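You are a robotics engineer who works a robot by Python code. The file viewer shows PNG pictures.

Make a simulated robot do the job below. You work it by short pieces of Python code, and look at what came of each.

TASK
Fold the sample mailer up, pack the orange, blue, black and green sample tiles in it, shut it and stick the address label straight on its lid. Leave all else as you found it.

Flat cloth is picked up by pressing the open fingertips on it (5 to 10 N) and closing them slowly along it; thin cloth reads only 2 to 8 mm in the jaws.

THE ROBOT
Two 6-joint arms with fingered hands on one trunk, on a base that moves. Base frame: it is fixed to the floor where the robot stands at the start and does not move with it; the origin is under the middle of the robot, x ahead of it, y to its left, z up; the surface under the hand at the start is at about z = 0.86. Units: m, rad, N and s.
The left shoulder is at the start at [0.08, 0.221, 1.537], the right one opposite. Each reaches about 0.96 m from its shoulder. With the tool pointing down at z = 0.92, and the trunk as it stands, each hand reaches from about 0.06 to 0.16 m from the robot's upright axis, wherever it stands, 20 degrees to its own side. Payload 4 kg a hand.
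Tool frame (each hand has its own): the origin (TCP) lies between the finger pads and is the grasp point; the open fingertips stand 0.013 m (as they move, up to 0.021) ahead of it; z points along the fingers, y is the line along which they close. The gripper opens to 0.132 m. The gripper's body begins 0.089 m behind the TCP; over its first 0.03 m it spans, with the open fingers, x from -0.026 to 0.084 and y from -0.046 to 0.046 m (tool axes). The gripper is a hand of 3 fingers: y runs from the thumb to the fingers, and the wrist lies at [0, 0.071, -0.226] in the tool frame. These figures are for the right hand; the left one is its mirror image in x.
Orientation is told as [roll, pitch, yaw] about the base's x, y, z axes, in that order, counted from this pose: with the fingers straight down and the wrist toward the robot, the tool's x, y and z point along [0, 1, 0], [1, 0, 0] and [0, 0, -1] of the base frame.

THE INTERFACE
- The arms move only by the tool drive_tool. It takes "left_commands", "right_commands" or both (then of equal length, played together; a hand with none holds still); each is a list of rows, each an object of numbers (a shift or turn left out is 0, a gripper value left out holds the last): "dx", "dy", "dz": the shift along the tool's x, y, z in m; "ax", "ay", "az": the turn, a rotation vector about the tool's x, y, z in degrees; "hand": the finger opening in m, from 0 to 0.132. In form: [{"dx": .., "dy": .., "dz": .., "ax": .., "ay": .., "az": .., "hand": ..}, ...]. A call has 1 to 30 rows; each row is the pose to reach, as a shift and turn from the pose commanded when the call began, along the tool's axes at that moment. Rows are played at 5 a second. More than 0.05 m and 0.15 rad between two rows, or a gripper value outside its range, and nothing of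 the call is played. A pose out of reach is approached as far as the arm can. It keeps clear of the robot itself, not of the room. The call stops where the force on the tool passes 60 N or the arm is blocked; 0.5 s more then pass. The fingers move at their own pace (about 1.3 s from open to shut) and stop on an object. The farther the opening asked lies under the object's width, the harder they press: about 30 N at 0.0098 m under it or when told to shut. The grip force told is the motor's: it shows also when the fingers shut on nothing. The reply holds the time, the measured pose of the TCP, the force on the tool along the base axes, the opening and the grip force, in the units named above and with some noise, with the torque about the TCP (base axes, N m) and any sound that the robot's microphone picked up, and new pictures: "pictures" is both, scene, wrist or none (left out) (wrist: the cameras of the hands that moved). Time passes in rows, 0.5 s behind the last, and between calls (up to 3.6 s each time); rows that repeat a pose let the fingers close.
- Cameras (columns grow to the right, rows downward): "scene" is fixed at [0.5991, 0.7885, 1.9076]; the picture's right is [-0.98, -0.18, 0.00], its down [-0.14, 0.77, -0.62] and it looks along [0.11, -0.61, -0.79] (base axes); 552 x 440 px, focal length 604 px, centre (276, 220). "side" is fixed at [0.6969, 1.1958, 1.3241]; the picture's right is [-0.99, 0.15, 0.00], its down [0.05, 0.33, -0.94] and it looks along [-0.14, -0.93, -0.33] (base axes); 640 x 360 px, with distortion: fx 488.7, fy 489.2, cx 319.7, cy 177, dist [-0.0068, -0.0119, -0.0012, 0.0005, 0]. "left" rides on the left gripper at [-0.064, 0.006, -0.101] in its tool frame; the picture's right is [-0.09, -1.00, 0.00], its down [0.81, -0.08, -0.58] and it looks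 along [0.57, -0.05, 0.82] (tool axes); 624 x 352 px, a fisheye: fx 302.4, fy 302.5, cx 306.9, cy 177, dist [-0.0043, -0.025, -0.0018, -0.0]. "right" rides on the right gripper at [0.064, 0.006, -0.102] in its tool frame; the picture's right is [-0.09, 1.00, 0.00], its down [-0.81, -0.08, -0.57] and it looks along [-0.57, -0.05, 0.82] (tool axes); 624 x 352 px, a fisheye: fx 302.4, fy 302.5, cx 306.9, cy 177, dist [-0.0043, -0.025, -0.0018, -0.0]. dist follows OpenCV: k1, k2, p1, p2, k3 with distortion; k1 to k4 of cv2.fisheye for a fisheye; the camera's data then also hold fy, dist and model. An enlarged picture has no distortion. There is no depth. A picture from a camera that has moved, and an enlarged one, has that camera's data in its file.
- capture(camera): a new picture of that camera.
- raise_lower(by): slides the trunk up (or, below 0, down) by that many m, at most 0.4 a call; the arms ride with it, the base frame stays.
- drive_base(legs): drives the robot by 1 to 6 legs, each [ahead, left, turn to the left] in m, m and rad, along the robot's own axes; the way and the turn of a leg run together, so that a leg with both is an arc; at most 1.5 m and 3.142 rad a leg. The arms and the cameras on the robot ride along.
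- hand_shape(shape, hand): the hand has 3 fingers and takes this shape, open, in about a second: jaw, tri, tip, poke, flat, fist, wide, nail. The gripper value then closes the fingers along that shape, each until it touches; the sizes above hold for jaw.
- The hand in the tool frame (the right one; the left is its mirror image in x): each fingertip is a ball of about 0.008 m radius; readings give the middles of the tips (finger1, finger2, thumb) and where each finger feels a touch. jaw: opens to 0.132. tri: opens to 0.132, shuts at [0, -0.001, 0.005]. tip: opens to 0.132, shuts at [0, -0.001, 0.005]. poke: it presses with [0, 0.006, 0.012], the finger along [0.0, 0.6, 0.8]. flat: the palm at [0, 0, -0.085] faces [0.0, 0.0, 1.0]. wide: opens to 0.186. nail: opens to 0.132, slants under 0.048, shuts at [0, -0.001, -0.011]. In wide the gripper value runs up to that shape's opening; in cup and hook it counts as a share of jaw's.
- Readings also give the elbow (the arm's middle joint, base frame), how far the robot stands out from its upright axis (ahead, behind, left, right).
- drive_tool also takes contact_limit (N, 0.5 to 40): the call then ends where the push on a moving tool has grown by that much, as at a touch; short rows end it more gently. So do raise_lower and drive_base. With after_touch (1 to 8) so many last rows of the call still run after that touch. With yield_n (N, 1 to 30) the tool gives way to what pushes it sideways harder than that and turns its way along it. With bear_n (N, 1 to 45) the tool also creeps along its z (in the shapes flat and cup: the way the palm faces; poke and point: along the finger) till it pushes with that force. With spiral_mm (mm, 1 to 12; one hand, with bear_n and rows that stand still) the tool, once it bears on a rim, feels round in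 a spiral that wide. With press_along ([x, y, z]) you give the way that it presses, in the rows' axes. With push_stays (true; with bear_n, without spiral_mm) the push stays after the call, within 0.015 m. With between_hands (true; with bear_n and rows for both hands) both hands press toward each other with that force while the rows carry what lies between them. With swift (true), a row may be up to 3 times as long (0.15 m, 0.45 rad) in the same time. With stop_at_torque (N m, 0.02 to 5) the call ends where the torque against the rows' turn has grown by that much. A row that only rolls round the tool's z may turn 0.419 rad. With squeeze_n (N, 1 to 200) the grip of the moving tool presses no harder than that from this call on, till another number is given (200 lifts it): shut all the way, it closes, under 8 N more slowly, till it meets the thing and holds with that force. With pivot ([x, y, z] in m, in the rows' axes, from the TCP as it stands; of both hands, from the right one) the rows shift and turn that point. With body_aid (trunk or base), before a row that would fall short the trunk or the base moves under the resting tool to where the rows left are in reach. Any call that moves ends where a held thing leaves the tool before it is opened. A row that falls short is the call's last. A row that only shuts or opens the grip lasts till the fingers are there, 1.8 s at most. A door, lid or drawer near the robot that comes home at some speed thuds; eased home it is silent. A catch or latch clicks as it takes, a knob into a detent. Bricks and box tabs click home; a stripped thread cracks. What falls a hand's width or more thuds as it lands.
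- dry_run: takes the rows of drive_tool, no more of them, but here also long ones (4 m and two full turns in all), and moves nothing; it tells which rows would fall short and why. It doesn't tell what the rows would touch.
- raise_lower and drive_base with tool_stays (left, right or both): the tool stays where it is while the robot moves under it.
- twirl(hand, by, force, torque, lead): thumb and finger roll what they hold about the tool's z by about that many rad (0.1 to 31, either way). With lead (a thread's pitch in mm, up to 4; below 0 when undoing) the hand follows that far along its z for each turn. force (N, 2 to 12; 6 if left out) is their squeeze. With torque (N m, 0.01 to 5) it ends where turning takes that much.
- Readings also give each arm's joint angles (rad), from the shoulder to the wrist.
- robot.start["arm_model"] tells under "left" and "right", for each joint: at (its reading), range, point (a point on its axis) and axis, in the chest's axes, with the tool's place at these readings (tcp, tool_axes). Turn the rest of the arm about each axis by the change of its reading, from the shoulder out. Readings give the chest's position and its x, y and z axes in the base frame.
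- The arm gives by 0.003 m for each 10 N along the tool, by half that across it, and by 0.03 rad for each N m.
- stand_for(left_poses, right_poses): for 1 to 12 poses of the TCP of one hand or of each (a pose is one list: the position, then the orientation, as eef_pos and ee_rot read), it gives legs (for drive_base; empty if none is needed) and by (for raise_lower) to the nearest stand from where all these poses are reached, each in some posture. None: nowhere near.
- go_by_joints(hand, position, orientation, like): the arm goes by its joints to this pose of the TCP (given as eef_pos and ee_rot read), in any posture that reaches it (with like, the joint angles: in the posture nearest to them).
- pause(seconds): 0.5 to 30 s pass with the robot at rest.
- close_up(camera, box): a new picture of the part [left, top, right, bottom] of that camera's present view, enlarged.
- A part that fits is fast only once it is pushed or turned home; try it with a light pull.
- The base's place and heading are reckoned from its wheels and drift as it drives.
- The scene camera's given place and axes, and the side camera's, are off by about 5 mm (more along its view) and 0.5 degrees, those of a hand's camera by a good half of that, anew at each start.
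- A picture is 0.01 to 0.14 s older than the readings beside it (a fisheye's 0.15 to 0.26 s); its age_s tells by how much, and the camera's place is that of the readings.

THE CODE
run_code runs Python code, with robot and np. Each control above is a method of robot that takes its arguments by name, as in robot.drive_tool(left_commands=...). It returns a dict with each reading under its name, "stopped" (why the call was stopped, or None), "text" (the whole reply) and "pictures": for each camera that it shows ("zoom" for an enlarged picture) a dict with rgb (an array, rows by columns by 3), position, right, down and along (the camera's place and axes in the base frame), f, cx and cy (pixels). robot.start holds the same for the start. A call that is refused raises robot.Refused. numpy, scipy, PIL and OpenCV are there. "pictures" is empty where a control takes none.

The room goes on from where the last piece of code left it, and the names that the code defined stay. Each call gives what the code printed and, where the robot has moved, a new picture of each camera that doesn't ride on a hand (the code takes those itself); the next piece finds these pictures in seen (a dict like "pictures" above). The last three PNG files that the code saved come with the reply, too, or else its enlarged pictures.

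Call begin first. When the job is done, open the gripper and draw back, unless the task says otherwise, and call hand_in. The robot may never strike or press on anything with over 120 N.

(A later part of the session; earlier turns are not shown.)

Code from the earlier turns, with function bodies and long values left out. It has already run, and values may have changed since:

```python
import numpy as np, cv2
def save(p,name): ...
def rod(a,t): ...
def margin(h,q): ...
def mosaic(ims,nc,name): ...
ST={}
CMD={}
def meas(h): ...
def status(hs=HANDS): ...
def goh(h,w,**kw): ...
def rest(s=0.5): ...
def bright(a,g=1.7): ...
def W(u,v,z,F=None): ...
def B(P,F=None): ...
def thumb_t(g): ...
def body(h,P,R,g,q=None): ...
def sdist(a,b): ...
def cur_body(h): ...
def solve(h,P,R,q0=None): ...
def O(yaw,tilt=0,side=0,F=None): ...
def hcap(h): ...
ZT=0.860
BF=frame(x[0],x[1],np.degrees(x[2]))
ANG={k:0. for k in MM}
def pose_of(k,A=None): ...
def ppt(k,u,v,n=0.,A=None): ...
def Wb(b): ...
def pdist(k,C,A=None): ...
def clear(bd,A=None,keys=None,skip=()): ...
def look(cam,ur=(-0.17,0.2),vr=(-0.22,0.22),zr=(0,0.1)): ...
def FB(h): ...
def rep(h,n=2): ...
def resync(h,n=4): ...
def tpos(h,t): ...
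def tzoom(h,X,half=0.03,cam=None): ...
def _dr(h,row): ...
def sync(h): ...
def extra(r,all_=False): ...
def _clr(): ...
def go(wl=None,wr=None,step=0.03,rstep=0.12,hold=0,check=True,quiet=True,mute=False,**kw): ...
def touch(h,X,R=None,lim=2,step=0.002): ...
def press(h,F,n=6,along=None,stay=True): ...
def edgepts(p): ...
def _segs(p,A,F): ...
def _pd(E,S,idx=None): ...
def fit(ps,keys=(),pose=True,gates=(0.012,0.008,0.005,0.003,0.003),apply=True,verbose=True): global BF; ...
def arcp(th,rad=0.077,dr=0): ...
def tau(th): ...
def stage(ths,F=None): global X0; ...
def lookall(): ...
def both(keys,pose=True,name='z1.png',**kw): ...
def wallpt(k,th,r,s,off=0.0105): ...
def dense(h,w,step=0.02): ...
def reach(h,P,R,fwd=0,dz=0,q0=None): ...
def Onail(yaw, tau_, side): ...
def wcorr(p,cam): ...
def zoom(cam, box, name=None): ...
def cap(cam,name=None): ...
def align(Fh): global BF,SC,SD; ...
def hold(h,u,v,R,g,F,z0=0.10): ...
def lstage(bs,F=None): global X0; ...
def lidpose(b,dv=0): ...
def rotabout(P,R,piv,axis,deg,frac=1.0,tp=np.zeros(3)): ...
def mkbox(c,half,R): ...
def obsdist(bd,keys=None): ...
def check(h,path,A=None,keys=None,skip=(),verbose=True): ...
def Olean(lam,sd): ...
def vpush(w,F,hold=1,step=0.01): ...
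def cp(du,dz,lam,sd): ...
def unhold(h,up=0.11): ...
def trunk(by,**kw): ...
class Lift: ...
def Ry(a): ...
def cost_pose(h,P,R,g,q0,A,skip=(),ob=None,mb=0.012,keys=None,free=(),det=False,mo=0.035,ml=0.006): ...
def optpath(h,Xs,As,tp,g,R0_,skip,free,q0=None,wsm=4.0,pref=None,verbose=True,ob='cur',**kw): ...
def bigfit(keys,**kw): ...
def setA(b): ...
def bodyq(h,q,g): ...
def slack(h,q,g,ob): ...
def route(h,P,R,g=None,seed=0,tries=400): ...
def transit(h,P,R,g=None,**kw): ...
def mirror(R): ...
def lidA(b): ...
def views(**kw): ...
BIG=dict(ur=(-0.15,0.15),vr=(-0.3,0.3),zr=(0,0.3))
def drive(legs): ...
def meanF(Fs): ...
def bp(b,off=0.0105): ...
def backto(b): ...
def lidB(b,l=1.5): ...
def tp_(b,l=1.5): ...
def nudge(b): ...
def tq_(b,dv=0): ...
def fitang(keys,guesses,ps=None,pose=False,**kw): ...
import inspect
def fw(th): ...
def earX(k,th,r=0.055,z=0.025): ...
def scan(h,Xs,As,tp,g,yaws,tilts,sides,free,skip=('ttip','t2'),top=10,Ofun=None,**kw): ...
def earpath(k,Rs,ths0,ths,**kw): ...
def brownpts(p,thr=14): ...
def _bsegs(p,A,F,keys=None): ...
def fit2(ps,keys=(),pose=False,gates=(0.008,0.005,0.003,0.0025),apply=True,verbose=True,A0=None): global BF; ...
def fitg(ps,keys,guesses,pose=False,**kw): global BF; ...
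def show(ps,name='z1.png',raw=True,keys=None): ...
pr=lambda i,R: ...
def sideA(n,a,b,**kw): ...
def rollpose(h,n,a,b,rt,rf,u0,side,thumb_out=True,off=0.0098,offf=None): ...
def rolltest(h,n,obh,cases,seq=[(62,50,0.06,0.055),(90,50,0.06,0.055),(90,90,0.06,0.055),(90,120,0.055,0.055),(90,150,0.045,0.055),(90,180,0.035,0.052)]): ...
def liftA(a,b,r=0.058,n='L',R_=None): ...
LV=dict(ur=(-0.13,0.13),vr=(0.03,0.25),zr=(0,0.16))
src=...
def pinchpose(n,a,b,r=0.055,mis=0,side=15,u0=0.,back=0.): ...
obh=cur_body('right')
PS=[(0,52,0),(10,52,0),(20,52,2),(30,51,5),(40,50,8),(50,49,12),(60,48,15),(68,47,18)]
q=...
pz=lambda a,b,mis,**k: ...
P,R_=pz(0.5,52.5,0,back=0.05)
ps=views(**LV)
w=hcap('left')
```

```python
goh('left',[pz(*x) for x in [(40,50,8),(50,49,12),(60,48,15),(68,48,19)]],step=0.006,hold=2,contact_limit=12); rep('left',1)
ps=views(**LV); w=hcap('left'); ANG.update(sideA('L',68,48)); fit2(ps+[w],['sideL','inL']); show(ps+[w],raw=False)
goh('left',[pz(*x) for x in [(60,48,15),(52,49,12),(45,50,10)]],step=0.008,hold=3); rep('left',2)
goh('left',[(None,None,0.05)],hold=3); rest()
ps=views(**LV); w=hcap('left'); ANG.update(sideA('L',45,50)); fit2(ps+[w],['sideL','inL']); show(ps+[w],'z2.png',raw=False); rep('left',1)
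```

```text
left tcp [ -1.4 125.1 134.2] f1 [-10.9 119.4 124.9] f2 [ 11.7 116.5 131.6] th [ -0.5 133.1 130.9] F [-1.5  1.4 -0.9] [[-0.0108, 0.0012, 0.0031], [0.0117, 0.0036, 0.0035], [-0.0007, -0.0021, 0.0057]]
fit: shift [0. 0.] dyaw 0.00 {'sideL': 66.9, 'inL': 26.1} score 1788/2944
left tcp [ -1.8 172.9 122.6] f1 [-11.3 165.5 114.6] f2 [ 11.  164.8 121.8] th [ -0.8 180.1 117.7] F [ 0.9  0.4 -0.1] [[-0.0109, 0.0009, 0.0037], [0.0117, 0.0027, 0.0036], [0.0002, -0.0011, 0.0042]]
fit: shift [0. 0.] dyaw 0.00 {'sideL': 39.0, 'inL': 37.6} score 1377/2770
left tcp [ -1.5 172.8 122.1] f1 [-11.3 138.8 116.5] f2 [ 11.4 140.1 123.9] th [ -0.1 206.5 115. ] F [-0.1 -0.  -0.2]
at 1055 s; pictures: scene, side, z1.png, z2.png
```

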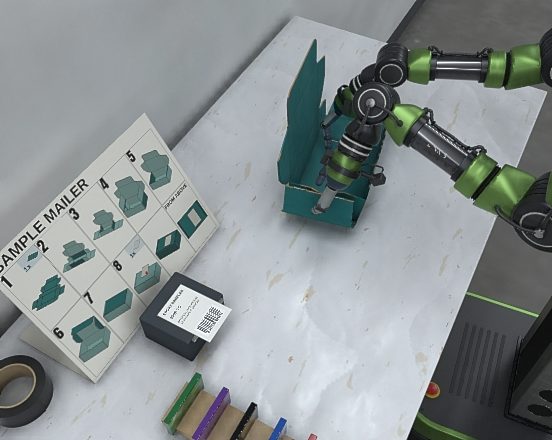

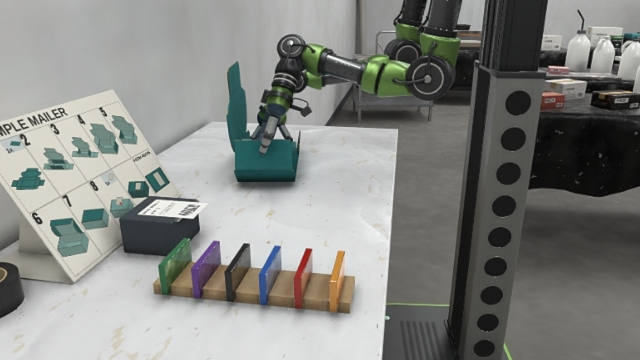

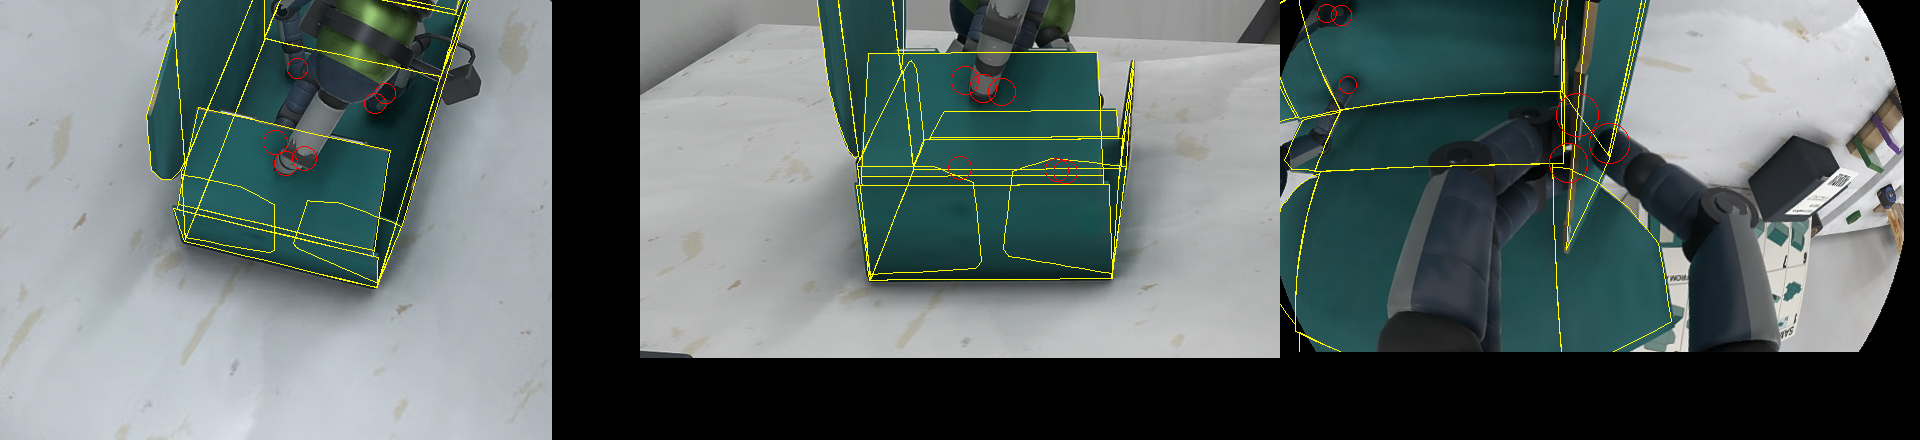

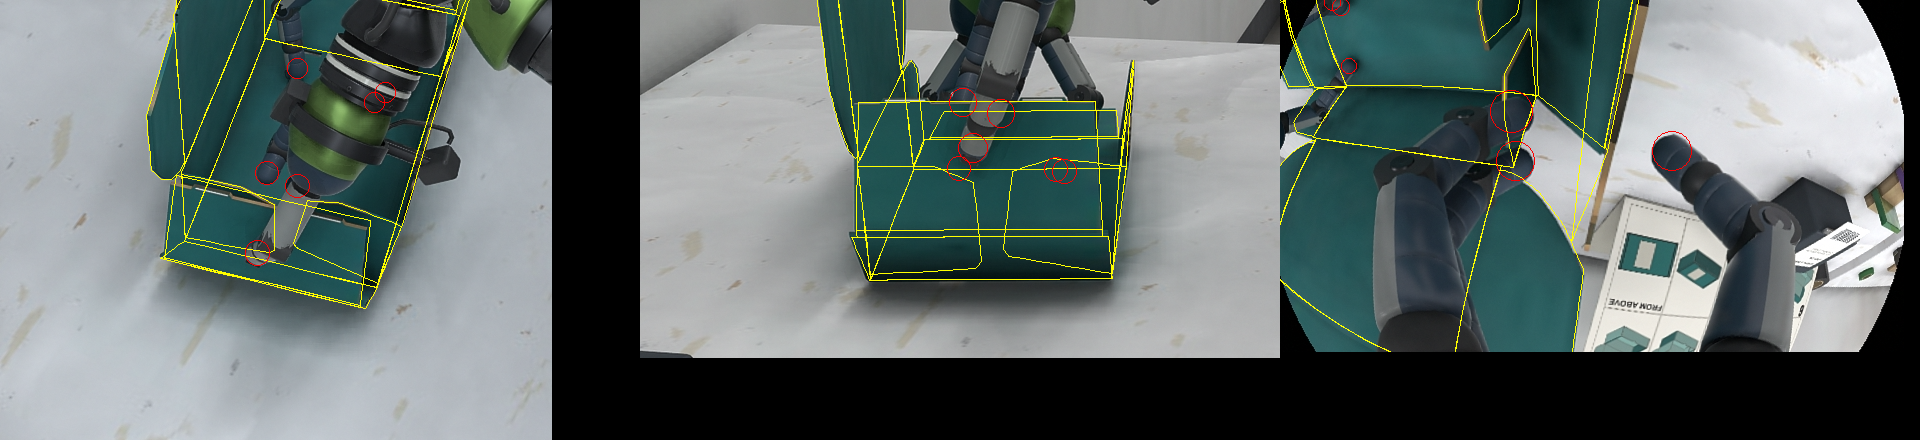

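```python
P,R_,_=CMD['left']; goh('left',[(P-R_[:,2]*0.045,)]); goh('left',[(P+BF['R']@[-0.03,0.09,0.06],O(-90,35,15),0.105)])
ps=views(**LV)+views(**BIG); fitg(ps,['sideL','inL'],[(39,25),(39,31),(42,28),(36,33)],pose=False); show(ps[:2])
a0=ANG['sideL']; b0=ANG['spL']+ANG['inL']; print(a0,b0)
def pushB(a,g=0.105,ti=68,side=10,rt=0.06,n='L'):
    s=1 if n=='L' else -1; R_=O(-90*s,ti,side*s); return (Wb(ppt('side'+n,0,s*(0.12+rt),-0.0098,sideA(n,a,b0)))-R_@thumb_t(g),R_,g)
obh=cur_body('right'); q=None
for a in (a0-12,a0,55,70,90):
    P,R_,g=pushB(a); q=solve('left',P,R_,q); bd=body('left',P,R_,g,q); A=sideA('L',max(a,a0),b0)
    print(round(a),np.round(B(P),3),'m %.2f'%margin('left',q),clear(bd,A,skip=('ttip',))[:2],obsdist(bd),'%.3f'%sdist(bd,obh)[0],'low %.3f'%((bd[0][:,2]-bd[1]).min()-ZT))
```

```text
fit: shift [0. 0.] dyaw 0.00 {'sideL': 39.8, 'inL': 28.9} scores [1460, 1460, 1460, 1460]
39.78693904429558 53.91440482462471
28 [-0.01   0.158  0.078] m 0.61 [(0.0047, 'inL', 'f1'), (0.0148, 'sideL', 't2')] (0.142, 'disp', 'palm') 0.194 low 0.013
40 [-0.01   0.153  0.09 ] m 0.58 [(0.0026, 'sideL', 't2'), (0.0066, 'spL', 't2')] (0.1489, 'disp', 'palm') 0.193 low 0.024
55 [-0.01   0.143  0.103] m 0.56 [(0.0043, 'sideL', 't2'), (0.0106, 'spL', 't2')] (0.1604, 'disp', 'palm') 0.189 low 0.037
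70 [-0.01   0.13   0.112] m 0.55 [(0.0058, 'sideL', 't2'), (0.0085, 'inL', 'ftip')] (0.1738, 'disp', 'palm') 0.177 low 0.047
90 [-0.01   0.11   0.119] m 0.56 [(0.0071, 'sideL', 't2'), (0.0123, 'beL', 't2')] (0.1926, 'disp', 'palm') 0.156 low 0.054
at 1058 s; pictures: scene, side, z1.png
```

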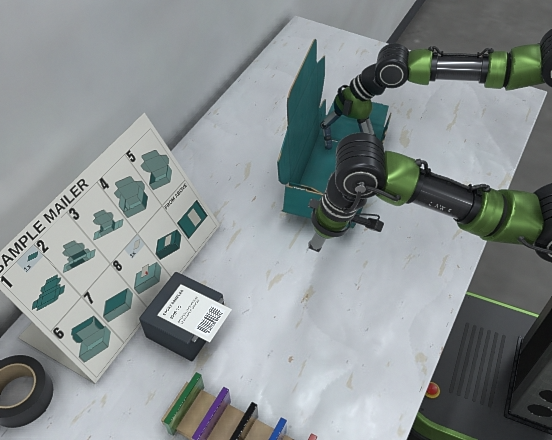

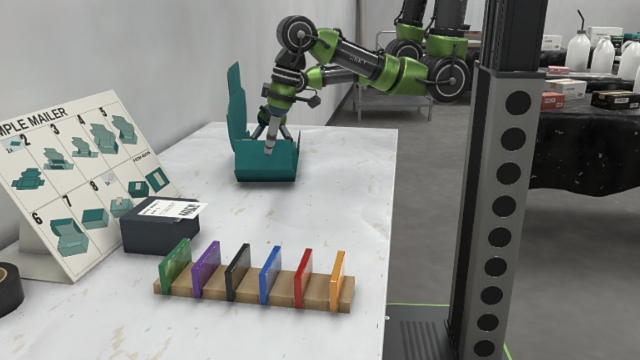

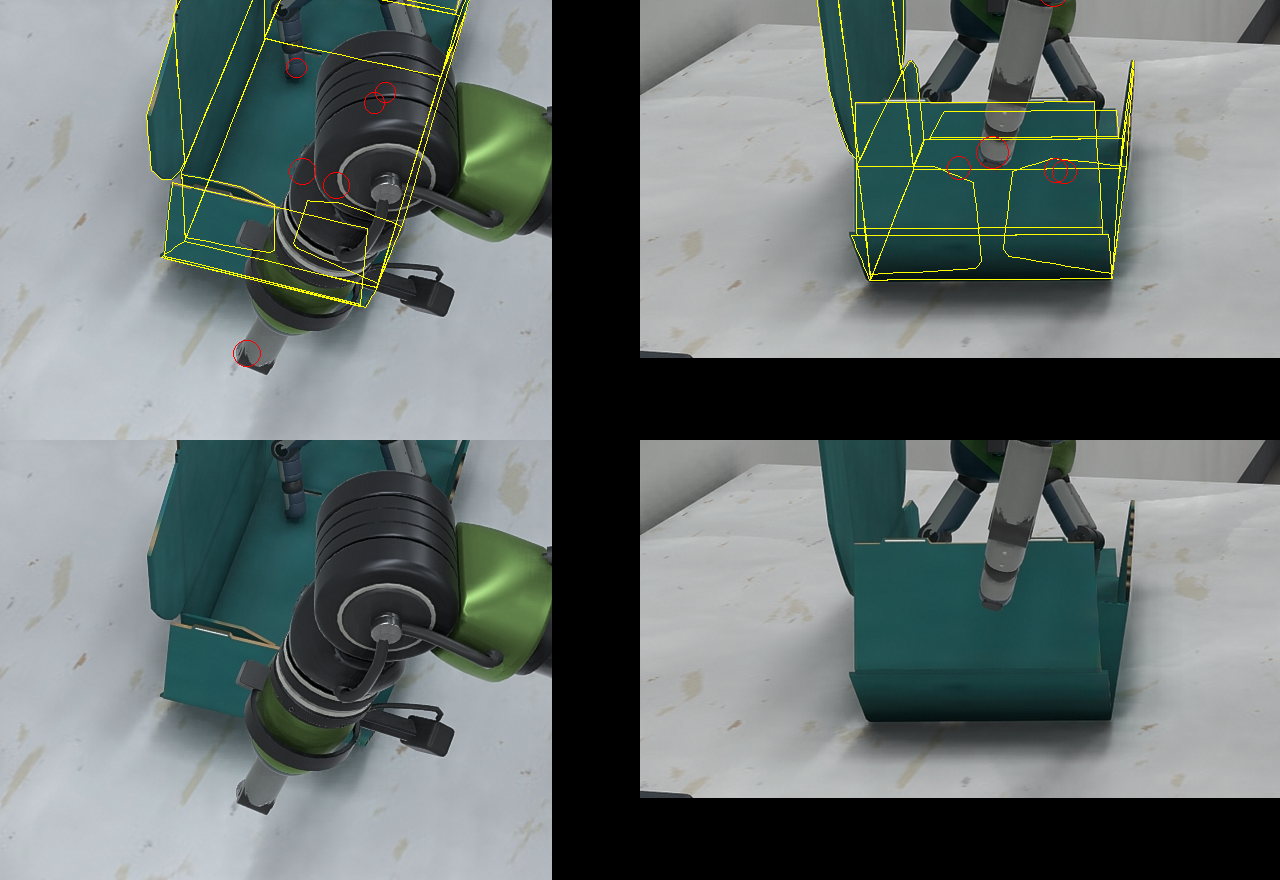

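```python
x=pushB(a0-7,0.125,75); pre=(x[0]+BF['R']@[0,0.055,0.0],x[1],x[2])
transit('left',*pre)
pp=[x,pushB(a0,0.125,75),pushB(50,0.125,73),pushB(60,0.12,71),pushB(70,0.112,69),pushB(80,0.105,68)]
check('left',dense('left',[x],0.01),skip=('ttip',))
goh('left',pp,step=0.008,hold=2,contact_limit=8); rep('left',1)
ps=views(**LV); w=hcap('left'); ANG.update(sideA('L',80,b0)); fit2(ps+[w],['sideL','inL']); show(ps+[w],raw=False)
```

```text
left ik err 0.0000 margin 0.51 | other arm 0.211 ftip f0 | box (0.0093, 'sideL', 't2') | obs (0.1035, 'disp', 'palm') | low 0.018
left tcp [-10.2 120.8 116.7] f1 [-31.3  93.9 167.8] f2 [ -7.8  93.6 171.8] th [ -1.  140.7  59.1] F [ 0.2  1.5 -0.7] [None, None, [0.0004, -0.0582, 0.0107]]
fit: shift [0. 0.] dyaw 0.00 {'sideL': 75.4, 'inL': 29.0} score 1122/1918
at 1067 s; pictures: scene, side, z1.png
```

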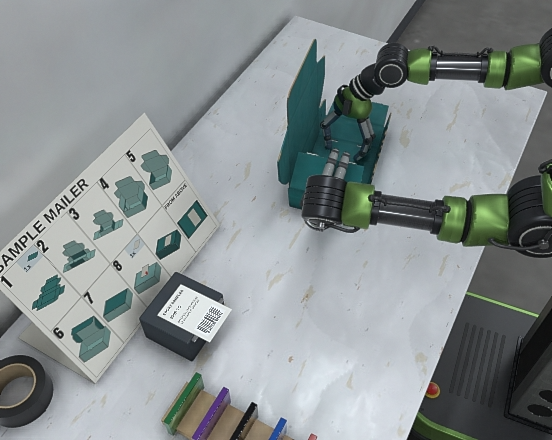

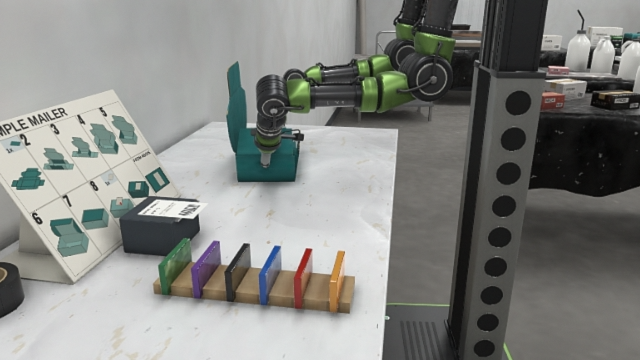

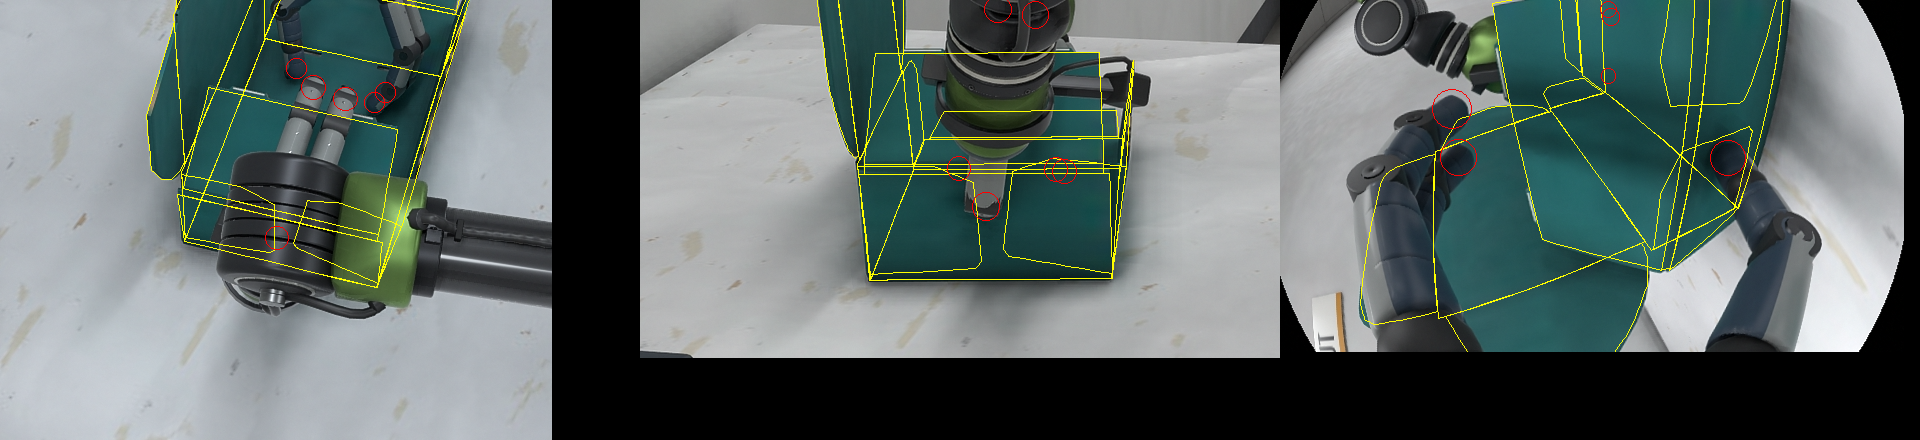

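```python
for a in (85,88,90,92,94):
    r=goh('left',[pushB(a,0.105,68)],step=0.002,hold=3,contact_limit=4); print(a,end=' '); P,T,F=rep('left',2)
    if r['stopped'] or (F@BF['R'])[1]>4: break
ps=views(**LV); w=hcap('left'); ANG.update(sideA('L',90,b0)); fit2(ps+[w],['sideL','inL','front','back']); show(ps+[w],raw=False); rep('right',1)
```

```text
85 left tcp [-10.7 116.3 117.8] f1 [-31.8  89.4 168.9] f2 [ -8.2  89.  172.9] th [ -0.5 136.3  60.3] F [ 0.1  1.1 -0.9] [None, None, [-0.0003, -0.0573, 0.0108]]
88 left tcp [-10.4 114.1 118.8] f1 [-31.6  87.2 169.8] f2 [ -8.   86.8 173.9] th [ -0.5 133.8  60.4] F [0.1 1.4 0. ] [None, None, [-0.0004, -0.0591, 0.0117]]
90 left tcp [-10.3 111.1 119.3] f1 [-31.4  84.3 170.5] f2 [ -7.9  83.9 174.5] th [ -0.2 130.7  62.2] F [ 0.1  1.  -0.2] [None, None, [0.0001, -0.0582, 0.0111]]
92 left tcp [-10.  110.  118.1] f1 [-31.1  83.  169.1] f2 [ -7.5  82.6 173.1] th [ -0.9 130.2  59.7] F [-0.5  2.2 -0. ] [None, None, [0.0003, -0.0593, 0.0115]]
94 left tcp [-10.9 109.1 117.8] f1 [-32.   81.8 168.8] f2 [ -8.5  81.4 172.8] th [ -0.7 130.1  60.1] F [-0.1  4.8 -0.2] [None, None, [-0.0001, -0.0592, 0.0101]]
fit: shift [0. 0.] dyaw 0.00 {'sideL': 87.0, 'inL': 29.3, 'front': 82.1, 'back': 86.4} score 1345/2131
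right tcp [  1.8 -74.1  20.3] f1 [-37.4 -75.9  12.9] f2 [-32.6 -53.5  21.3] th [ 39.7 -80.2  14.6] F [-3.9 -1.9 24.6] [[0.0172, 0.0392, 0.0135], None, [0.0051, -0.0432, 0.0139]]
at 1079 s; pictures: scene, side, z1.png
```

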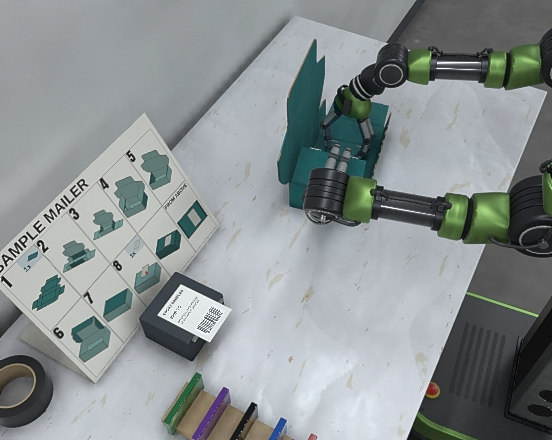

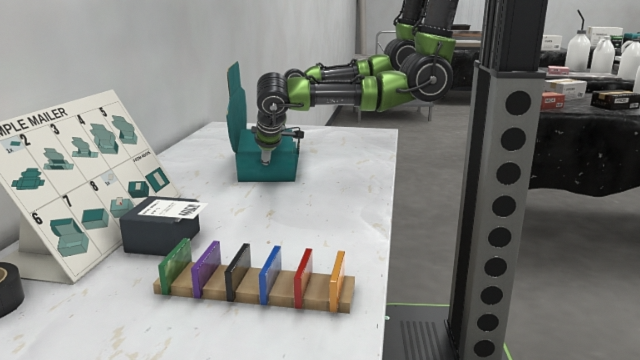

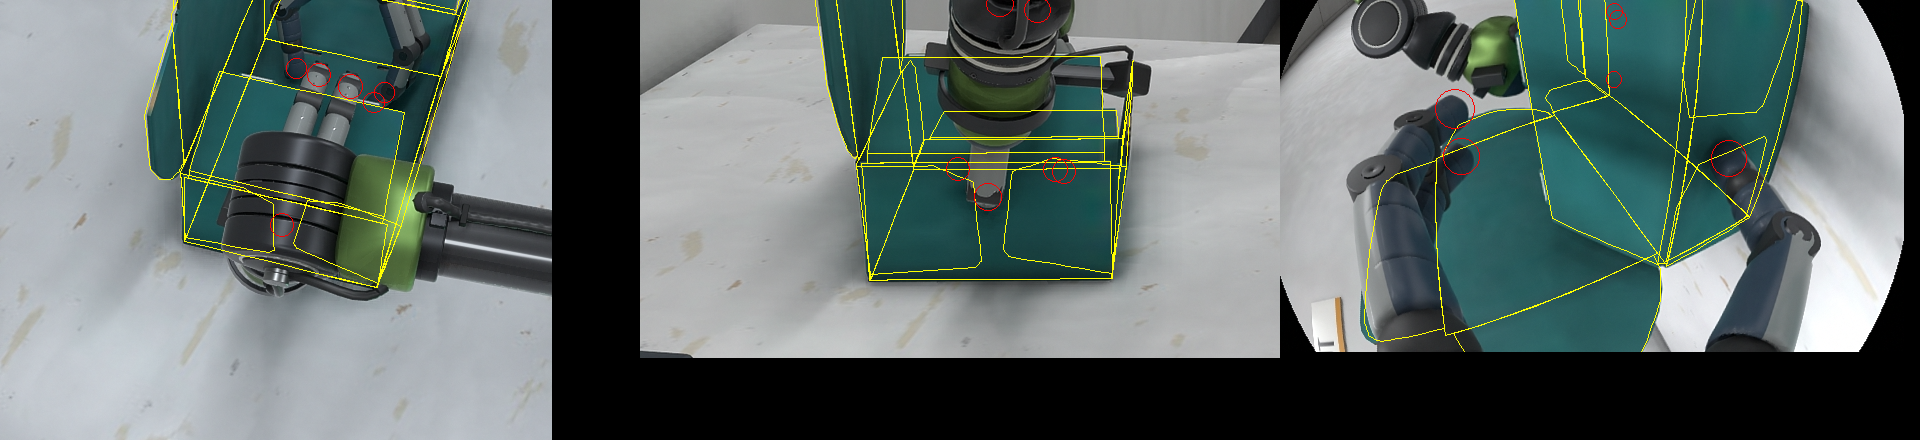

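```python
def rp(ti,g,zt,vt=0.130,n='L',side=10,u0=0.):
    s=1 if n=='L' else -1; y=np.array([0,-s*np.cos(np.radians(ti)),np.sin(np.radians(ti))]); z0=np.array([0,-s*np.sin(np.radians(ti)),-np.cos(np.radians(ti))])
    z=z0*np.cos(np.radians(side))+np.array([1.,0,0])*np.sin(np.radians(side)); R_=BF['R']@np.stack([np.cross(y,z),y,z],1)
    return (W(u0,s*vt,zt)-R_@thumb_t(g),R_,g)
def bimp(h,x,n='L'):
    C,Rr,N=body(h,*x); m=np.char.startswith(N.astype(str),'f'); s=1 if n=='L' else -1
    for b in np.arange(185,20,-1.):
        A=sideA(n,90,b); d=pdist('in'+n,C[m],A)-Rr[m]
        if d.min()<0:
            Rk,tk=pose_of('in'+n,A); X=(B(C[m][d.argmin()])-tk)@Rk; return b,N[m][d.argmin()],round(abs(X[1])-0.2055,3)
RS=[(64,0.09,0.06),(61,0.074,0.06),(58,0.058,0.06),(48,0.058,0.06),(38,0.058,0.06),(28,0.058,0.058),(20,0.055,0.052),(12,0.052,0.044),(6,0.052,0.036),(5,0.04,0.034),(5,0.028,0.032),(5,0.016,0.03),(5,0.008,0.03)]
q=None
for r_ in RS:
    x=rp(*r_); q=solve('left',x[0],x[1],q); bd=body('left',*x,q); bb=bimp('left',x)
    print(r_,bb,'m %.2f'%margin('left',q),clear(bd,sideA('L',90,max(b0,bb[0] if bb else 0)),skip=('ttip','ftip'))[0],'%.3f'%sdist(bd,obh)[0])
goh('left',[rp(*r_) for r_ in RS[:3]],step=0.02,hold=3,contact_limit=12,squeeze_n=15); rep('left',1)
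goh('left',[rp(*r_) for r_ in RS[3:6]],step=0.006,rstep=0.06,hold=3,contact_limit=12); rep('left',1)
ps=views(**LV); w=hcap('left'); ANG.update(sideA('L',89,88)); fit2(ps+[w],['sideL','inL','front','back']); show(ps+[w],raw=False)
```

```text
(64, 0.09, 0.06) (np.float64(36.0), np.str_('ftip'), np.float64(0.078)) m 0.54 (0.0076, 'sideL', 't2') 0.156
(61, 0.074, 0.06) (np.float64(42.0), np.str_('ftip'), np.float64(0.061)) m 0.55 (0.0076, 'sideL', 't2') 0.156
(58, 0.058, 0.06) (np.float64(52.0), np.str_('ftip'), np.float64(0.045)) m 0.55 (0.0076, 'sideL', 't2') 0.155
(48, 0.058, 0.06) (np.float64(66.0), np.str_('ftip'), np.float64(0.046)) m 0.51 (0.0067, 'inL', 'f2') 0.143
(38, 0.058, 0.06) (np.float64(80.0), np.str_('ftip'), np.float64(0.049)) m 0.45 (0.0066, 'sideL', 't2') 0.133
(28, 0.058, 0.058) (np.float64(94.0), np.str_('ftip'), np.float64(0.052)) m 0.39 (0.0058, 'sideL', 't2') 0.122
(20, 0.055, 0.052) (np.float64(111.0), np.str_('ftip'), np.float64(0.054)) m 0.35 (0.0053, 'sideL', 't2') 0.115
(12, 0.052, 0.044) (np.float64(127.0), np.str_('ftip'), np.float64(0.059)) m 0.32 (0.0043, 'sideL', 't2') 0.099
(6, 0.052, 0.036) (np.float64(137.0), np.str_('ftip'), np.float64(0.068)) m 0.30 (0.0036, 'sideL', 't2') 0.071
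(5, 0.04, 0.034) (np.float64(147.0), np.str_('ftip'), np.float64(0.062)) m 0.30 (0.0038, 'sideL', 't2') 0.072
(5, 0.028, 0.032) (np.float64(158.0), np.str_('ftip'), np.float64(0.057)) m 0.31 (0.0042, 'sideL', 't2') 0.077
(5, 0.016, 0.03) (np.float64(171.0), np.str_('ftip'), np.float64(0.054)) m 0.33 (0.0048, 'inL', 'f2') 0.083
(5, 0.008, 0.03) (np.float64(181.0), np.str_('ftip'), np.float64(0.048)) m 0.33 (0.0007, 'feL', 'f2') 0.087
left tcp [ -0.5 112.9  93.8] f1 [-11.3  87.9 120.4] f2 [ 11.8  90.2 124.2] th [  0.8 130.3  56.9] F [-0.4  0.7  0.5] [None, None, [-0.001, -0.0354, 0.0127]]
left tcp [ 0.2 99.8 78.7] f1 [-11.1  63.9  89.5] f2 [12.4 65.  93.8] th [  0.3 131.1  56.7] F [0.2 0.8 0.9] [[-0.0152, 0.0383, 0.014], None, None]
fit: shift [0. 0.] dyaw 0.00 {'sideL': 88.8, 'inL': 51.8, 'front': 82.3, 'back': 86.2} score 1534/2276
at 1085 s; pictures: scene, side, z1.png
```

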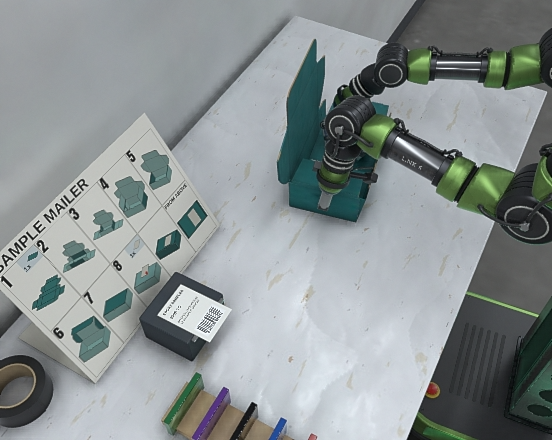

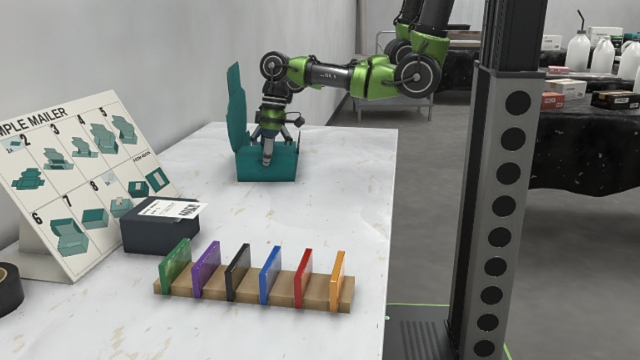

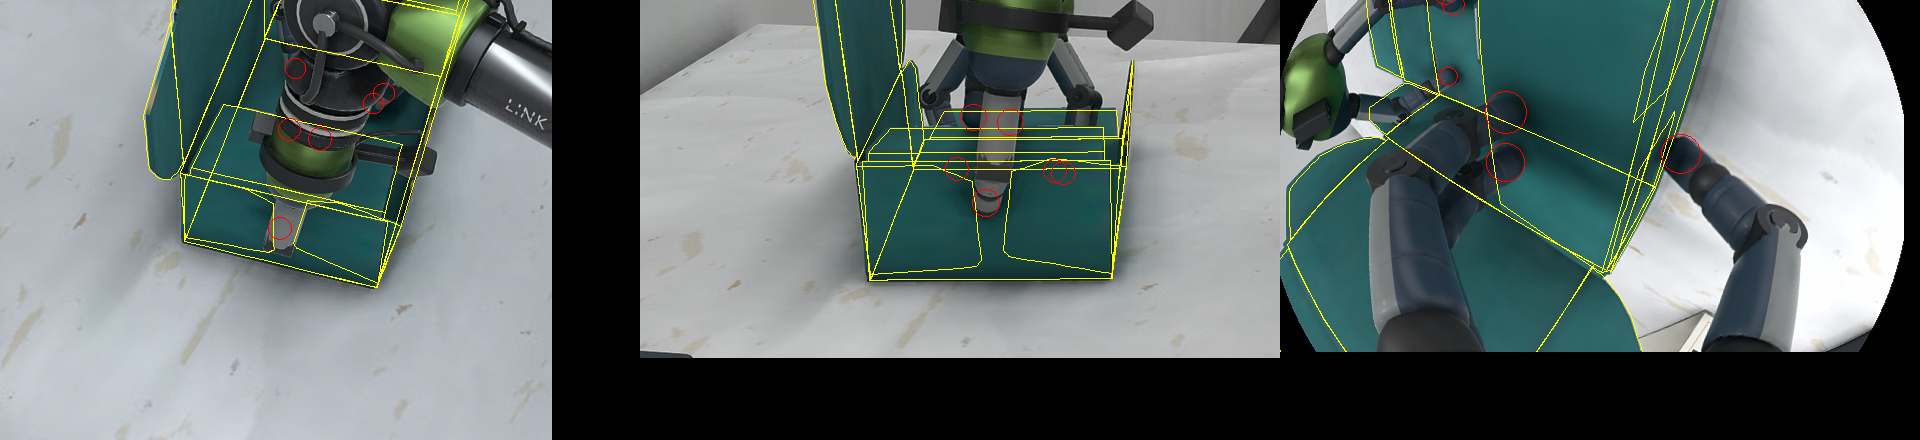

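```python
for r_ in [(20,0.058,0.054),(13,0.054,0.046),(7,0.050,0.038)]:
    r=goh('left',[rp(*r_)],step=0.004,rstep=0.05,hold=3,contact_limit=12); print(r_,end=' '); rep('left',1)
    if r['stopped']: break
ps=views(**LV); w=hcap('left'); ANG.update(sideA('L',89,137)); fit2(ps+[w],['sideL','inL','front','back']); show(ps+[w],raw=False); save(w,'z2.png')
```

```text
(20, 0.058, 0.054) left tcp [ 0.5 96.1 70.8] f1 [-10.8  59.1  76.4] f2 [12.7 59.5 80.9] th [  0.8 130.2  53.4] F [ 0.1 -0.   1.5] [[-0.0156, 0.0372, 0.0135], None, None]
(13, 0.054, 0.046) left tcp [ 0.5 96.1 58.8] f1 [-11.   61.5  59.8] f2 [12.8 63.2 63.6] th [  1.1 131.1  46.9] F [0.3 1.5 2.6] [[-0.0124, 0.0283, 0.0099], None, [-0.0003, -0.0281, 0.0059]]
(7, 0.05, 0.038) left tcp [ 1.4 97.3 44. ] f1 [-9.6 62.9 41.9] f2 [14.5 64.5 45.5] th [  1.8 130.3  36.1] F [0.3 0.5 2. ] [[-0.0116, 0.0281, 0.0091], None, [-0.0004, -0.0262, 0.0049]]
fit: shift [0. 0.] dyaw 0.00 {'sideL': 87.5, 'inL': 68.9, 'front': 82.4, 'back': 86.2} score 1359/1973
at 1092 s; pictures: scene, side, z1.png, z2.png
```

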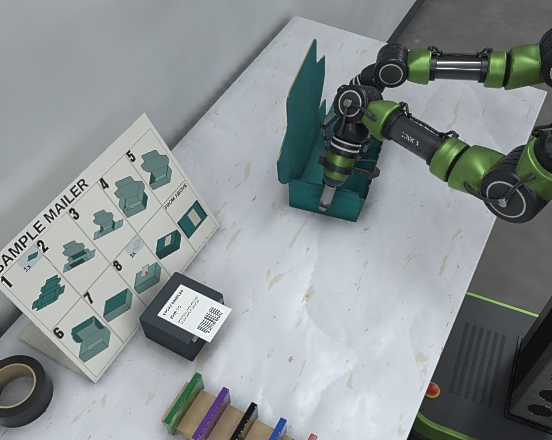

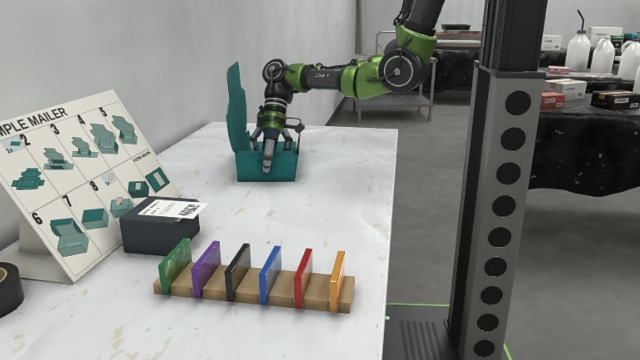

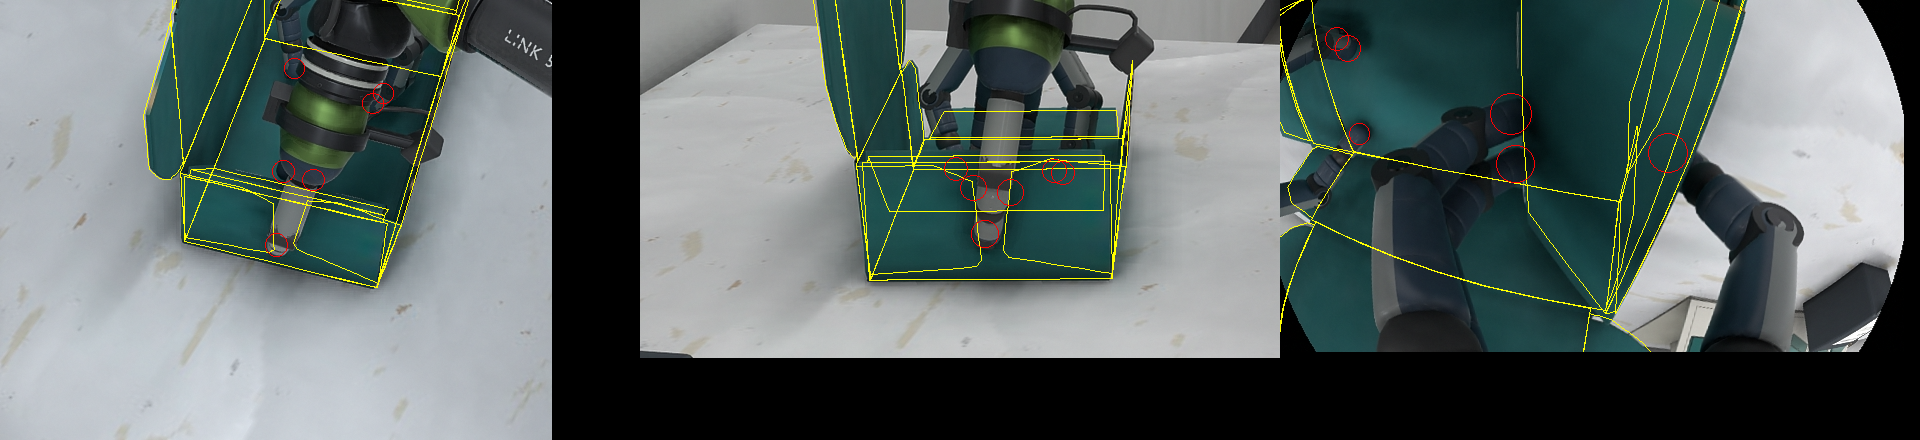

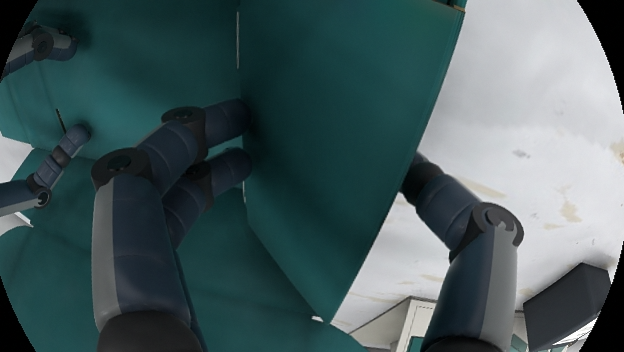

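```python
for r_ in [(6,0.040,0.035),(5,0.030,0.032),(4,0.022,0.030),(3,0.015,0.029)]:
    r=goh('left',[rp(*r_)],step=0.02,rstep=0.05,hold=4,contact_limit=14); print(r_,ST['left_finger_gap'],ST['left_grip_force'],end=' '); rep('left',1)
    if r['stopped']: break
w=hcap('left'); ps=views(**LV); ANG.update(sideA('L',89,172)); show(ps+[w],raw=False); save(w,'z2.png')
```

```text
(6, 0.04, 0.035) 0.0415 3.4 left tcp [ -0.1 101.8  42.5] f1 [-11.8  74.8  38.4] f2 [12.6 75.1 42. ] th [ -0.2 129.9  35.7] F [-0.2  1.2  2.6] [[-0.0115, 0.0228, 0.0074], [0.0116, 0.0198, 0.0085], [-0.0003, -0.0215, 0.0035]]
(5, 0.03, 0.032) 0.0351 15.1 left tcp [  0.6 105.4  38.4] f1 [-10.7  80.3  32.7] f2 [14.1 81.6 37.2] th [  1.1 128.9  34.1] F [0.9 0.3 3.7] [[-0.0124, 0.0187, 0.0073], [0.0112, 0.0172, 0.0076], [0.0006, -0.0167, 0.0032]]
(4, 0.022, 0.03) 0.0346 15.0 left tcp [  1.  108.   38.8] f1 [-9.4 83.  33.5] f2 [14.5 84.3 37.2] th [  1.2 130.4  34.8] F [ 0.1 -4.2  8.2] [[-0.0115, 0.02, 0.0076], [0.0113, 0.0185, 0.0073], [-0.0002, -0.0164, 0.0026]]
(3, 0.015, 0.029) 0.0332 15.0 left tcp [  0.8 109.6  37. ] f1 [-9.6 84.6 31.4] f2 [13.6 85.6 35.3] th [  1.2 129.4  33.7] F [-0.1 -9.1 10.1] [[-0.012, 0.0198, 0.0073], [0.0108, 0.0189, 0.0067], [0.0004, -0.0143, 0.0029]]
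at 1100 s; pictures: scene, side, z1.png, z2.png
```

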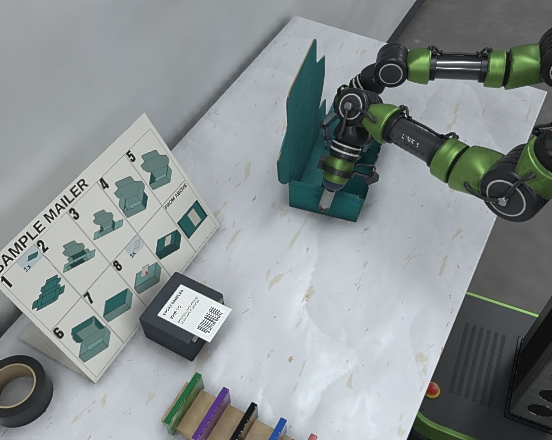

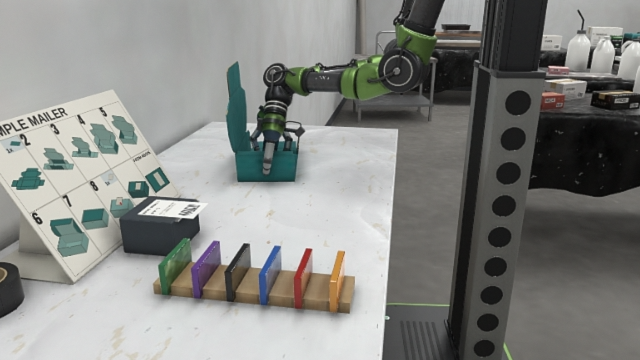

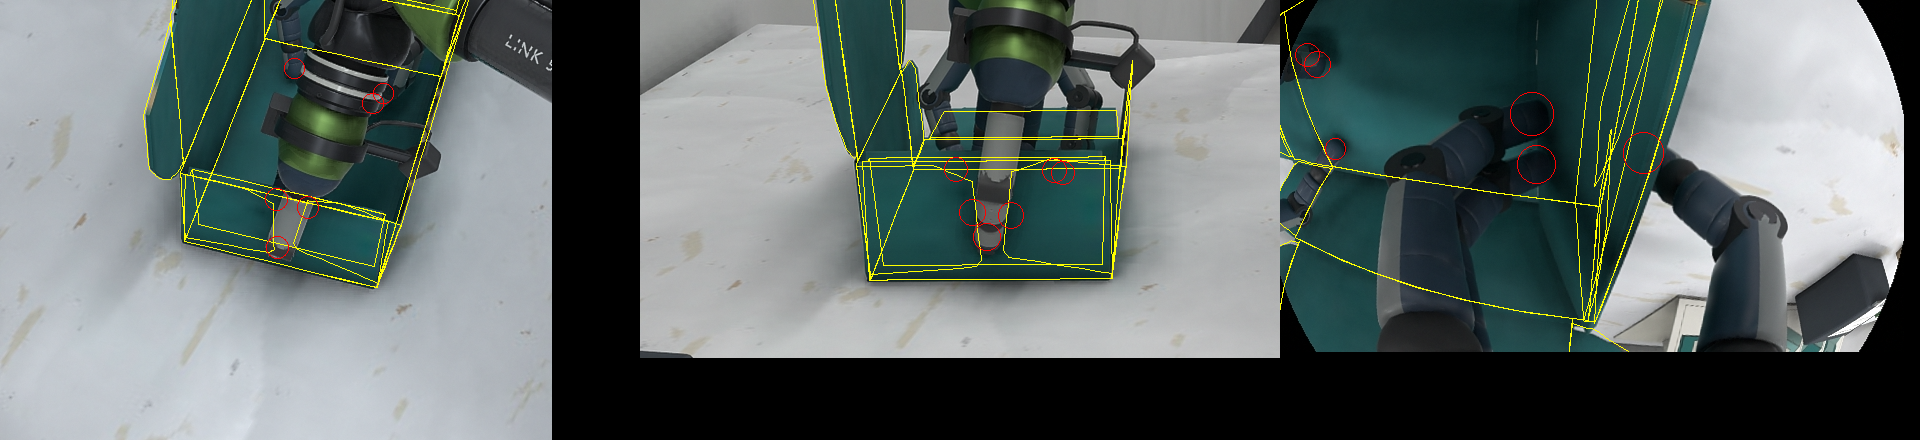

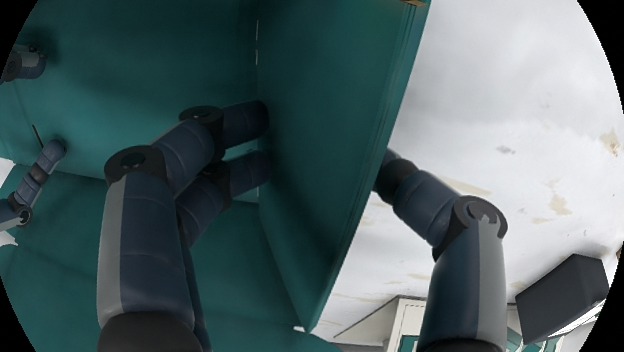

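```python
P,R_=meas('left'); goh('left',[(P+BF['R']@[0,-0.003,0.001],R_)],hold=2); rep('left',1)
wr=hcap('right'); z1=tzoom('right',W(0,0.09,0.03),0.09); z2=tzoom('left',W(-0.05,0.09,0.02),0.05); z3=tzoom('left',W(-0.07,0.115,0.08),0.03)
z4=look('scene',ur=(-0.1,-0.02),vr=(0.08,0.13),zr=(0.05,0.09))
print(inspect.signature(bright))
mosaic([wr['rgb'],bright(z1['rgb']),bright(z2['rgb']),bright(z3['rgb']),bright(z4['rgb'])],3,'z1.png')
```

```text
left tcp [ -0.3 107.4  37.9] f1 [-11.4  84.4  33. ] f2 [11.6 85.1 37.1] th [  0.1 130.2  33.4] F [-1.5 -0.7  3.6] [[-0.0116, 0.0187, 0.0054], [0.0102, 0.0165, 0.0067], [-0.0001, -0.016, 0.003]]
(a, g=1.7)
at 1102 s; pictures: scene, side, z1.png
```

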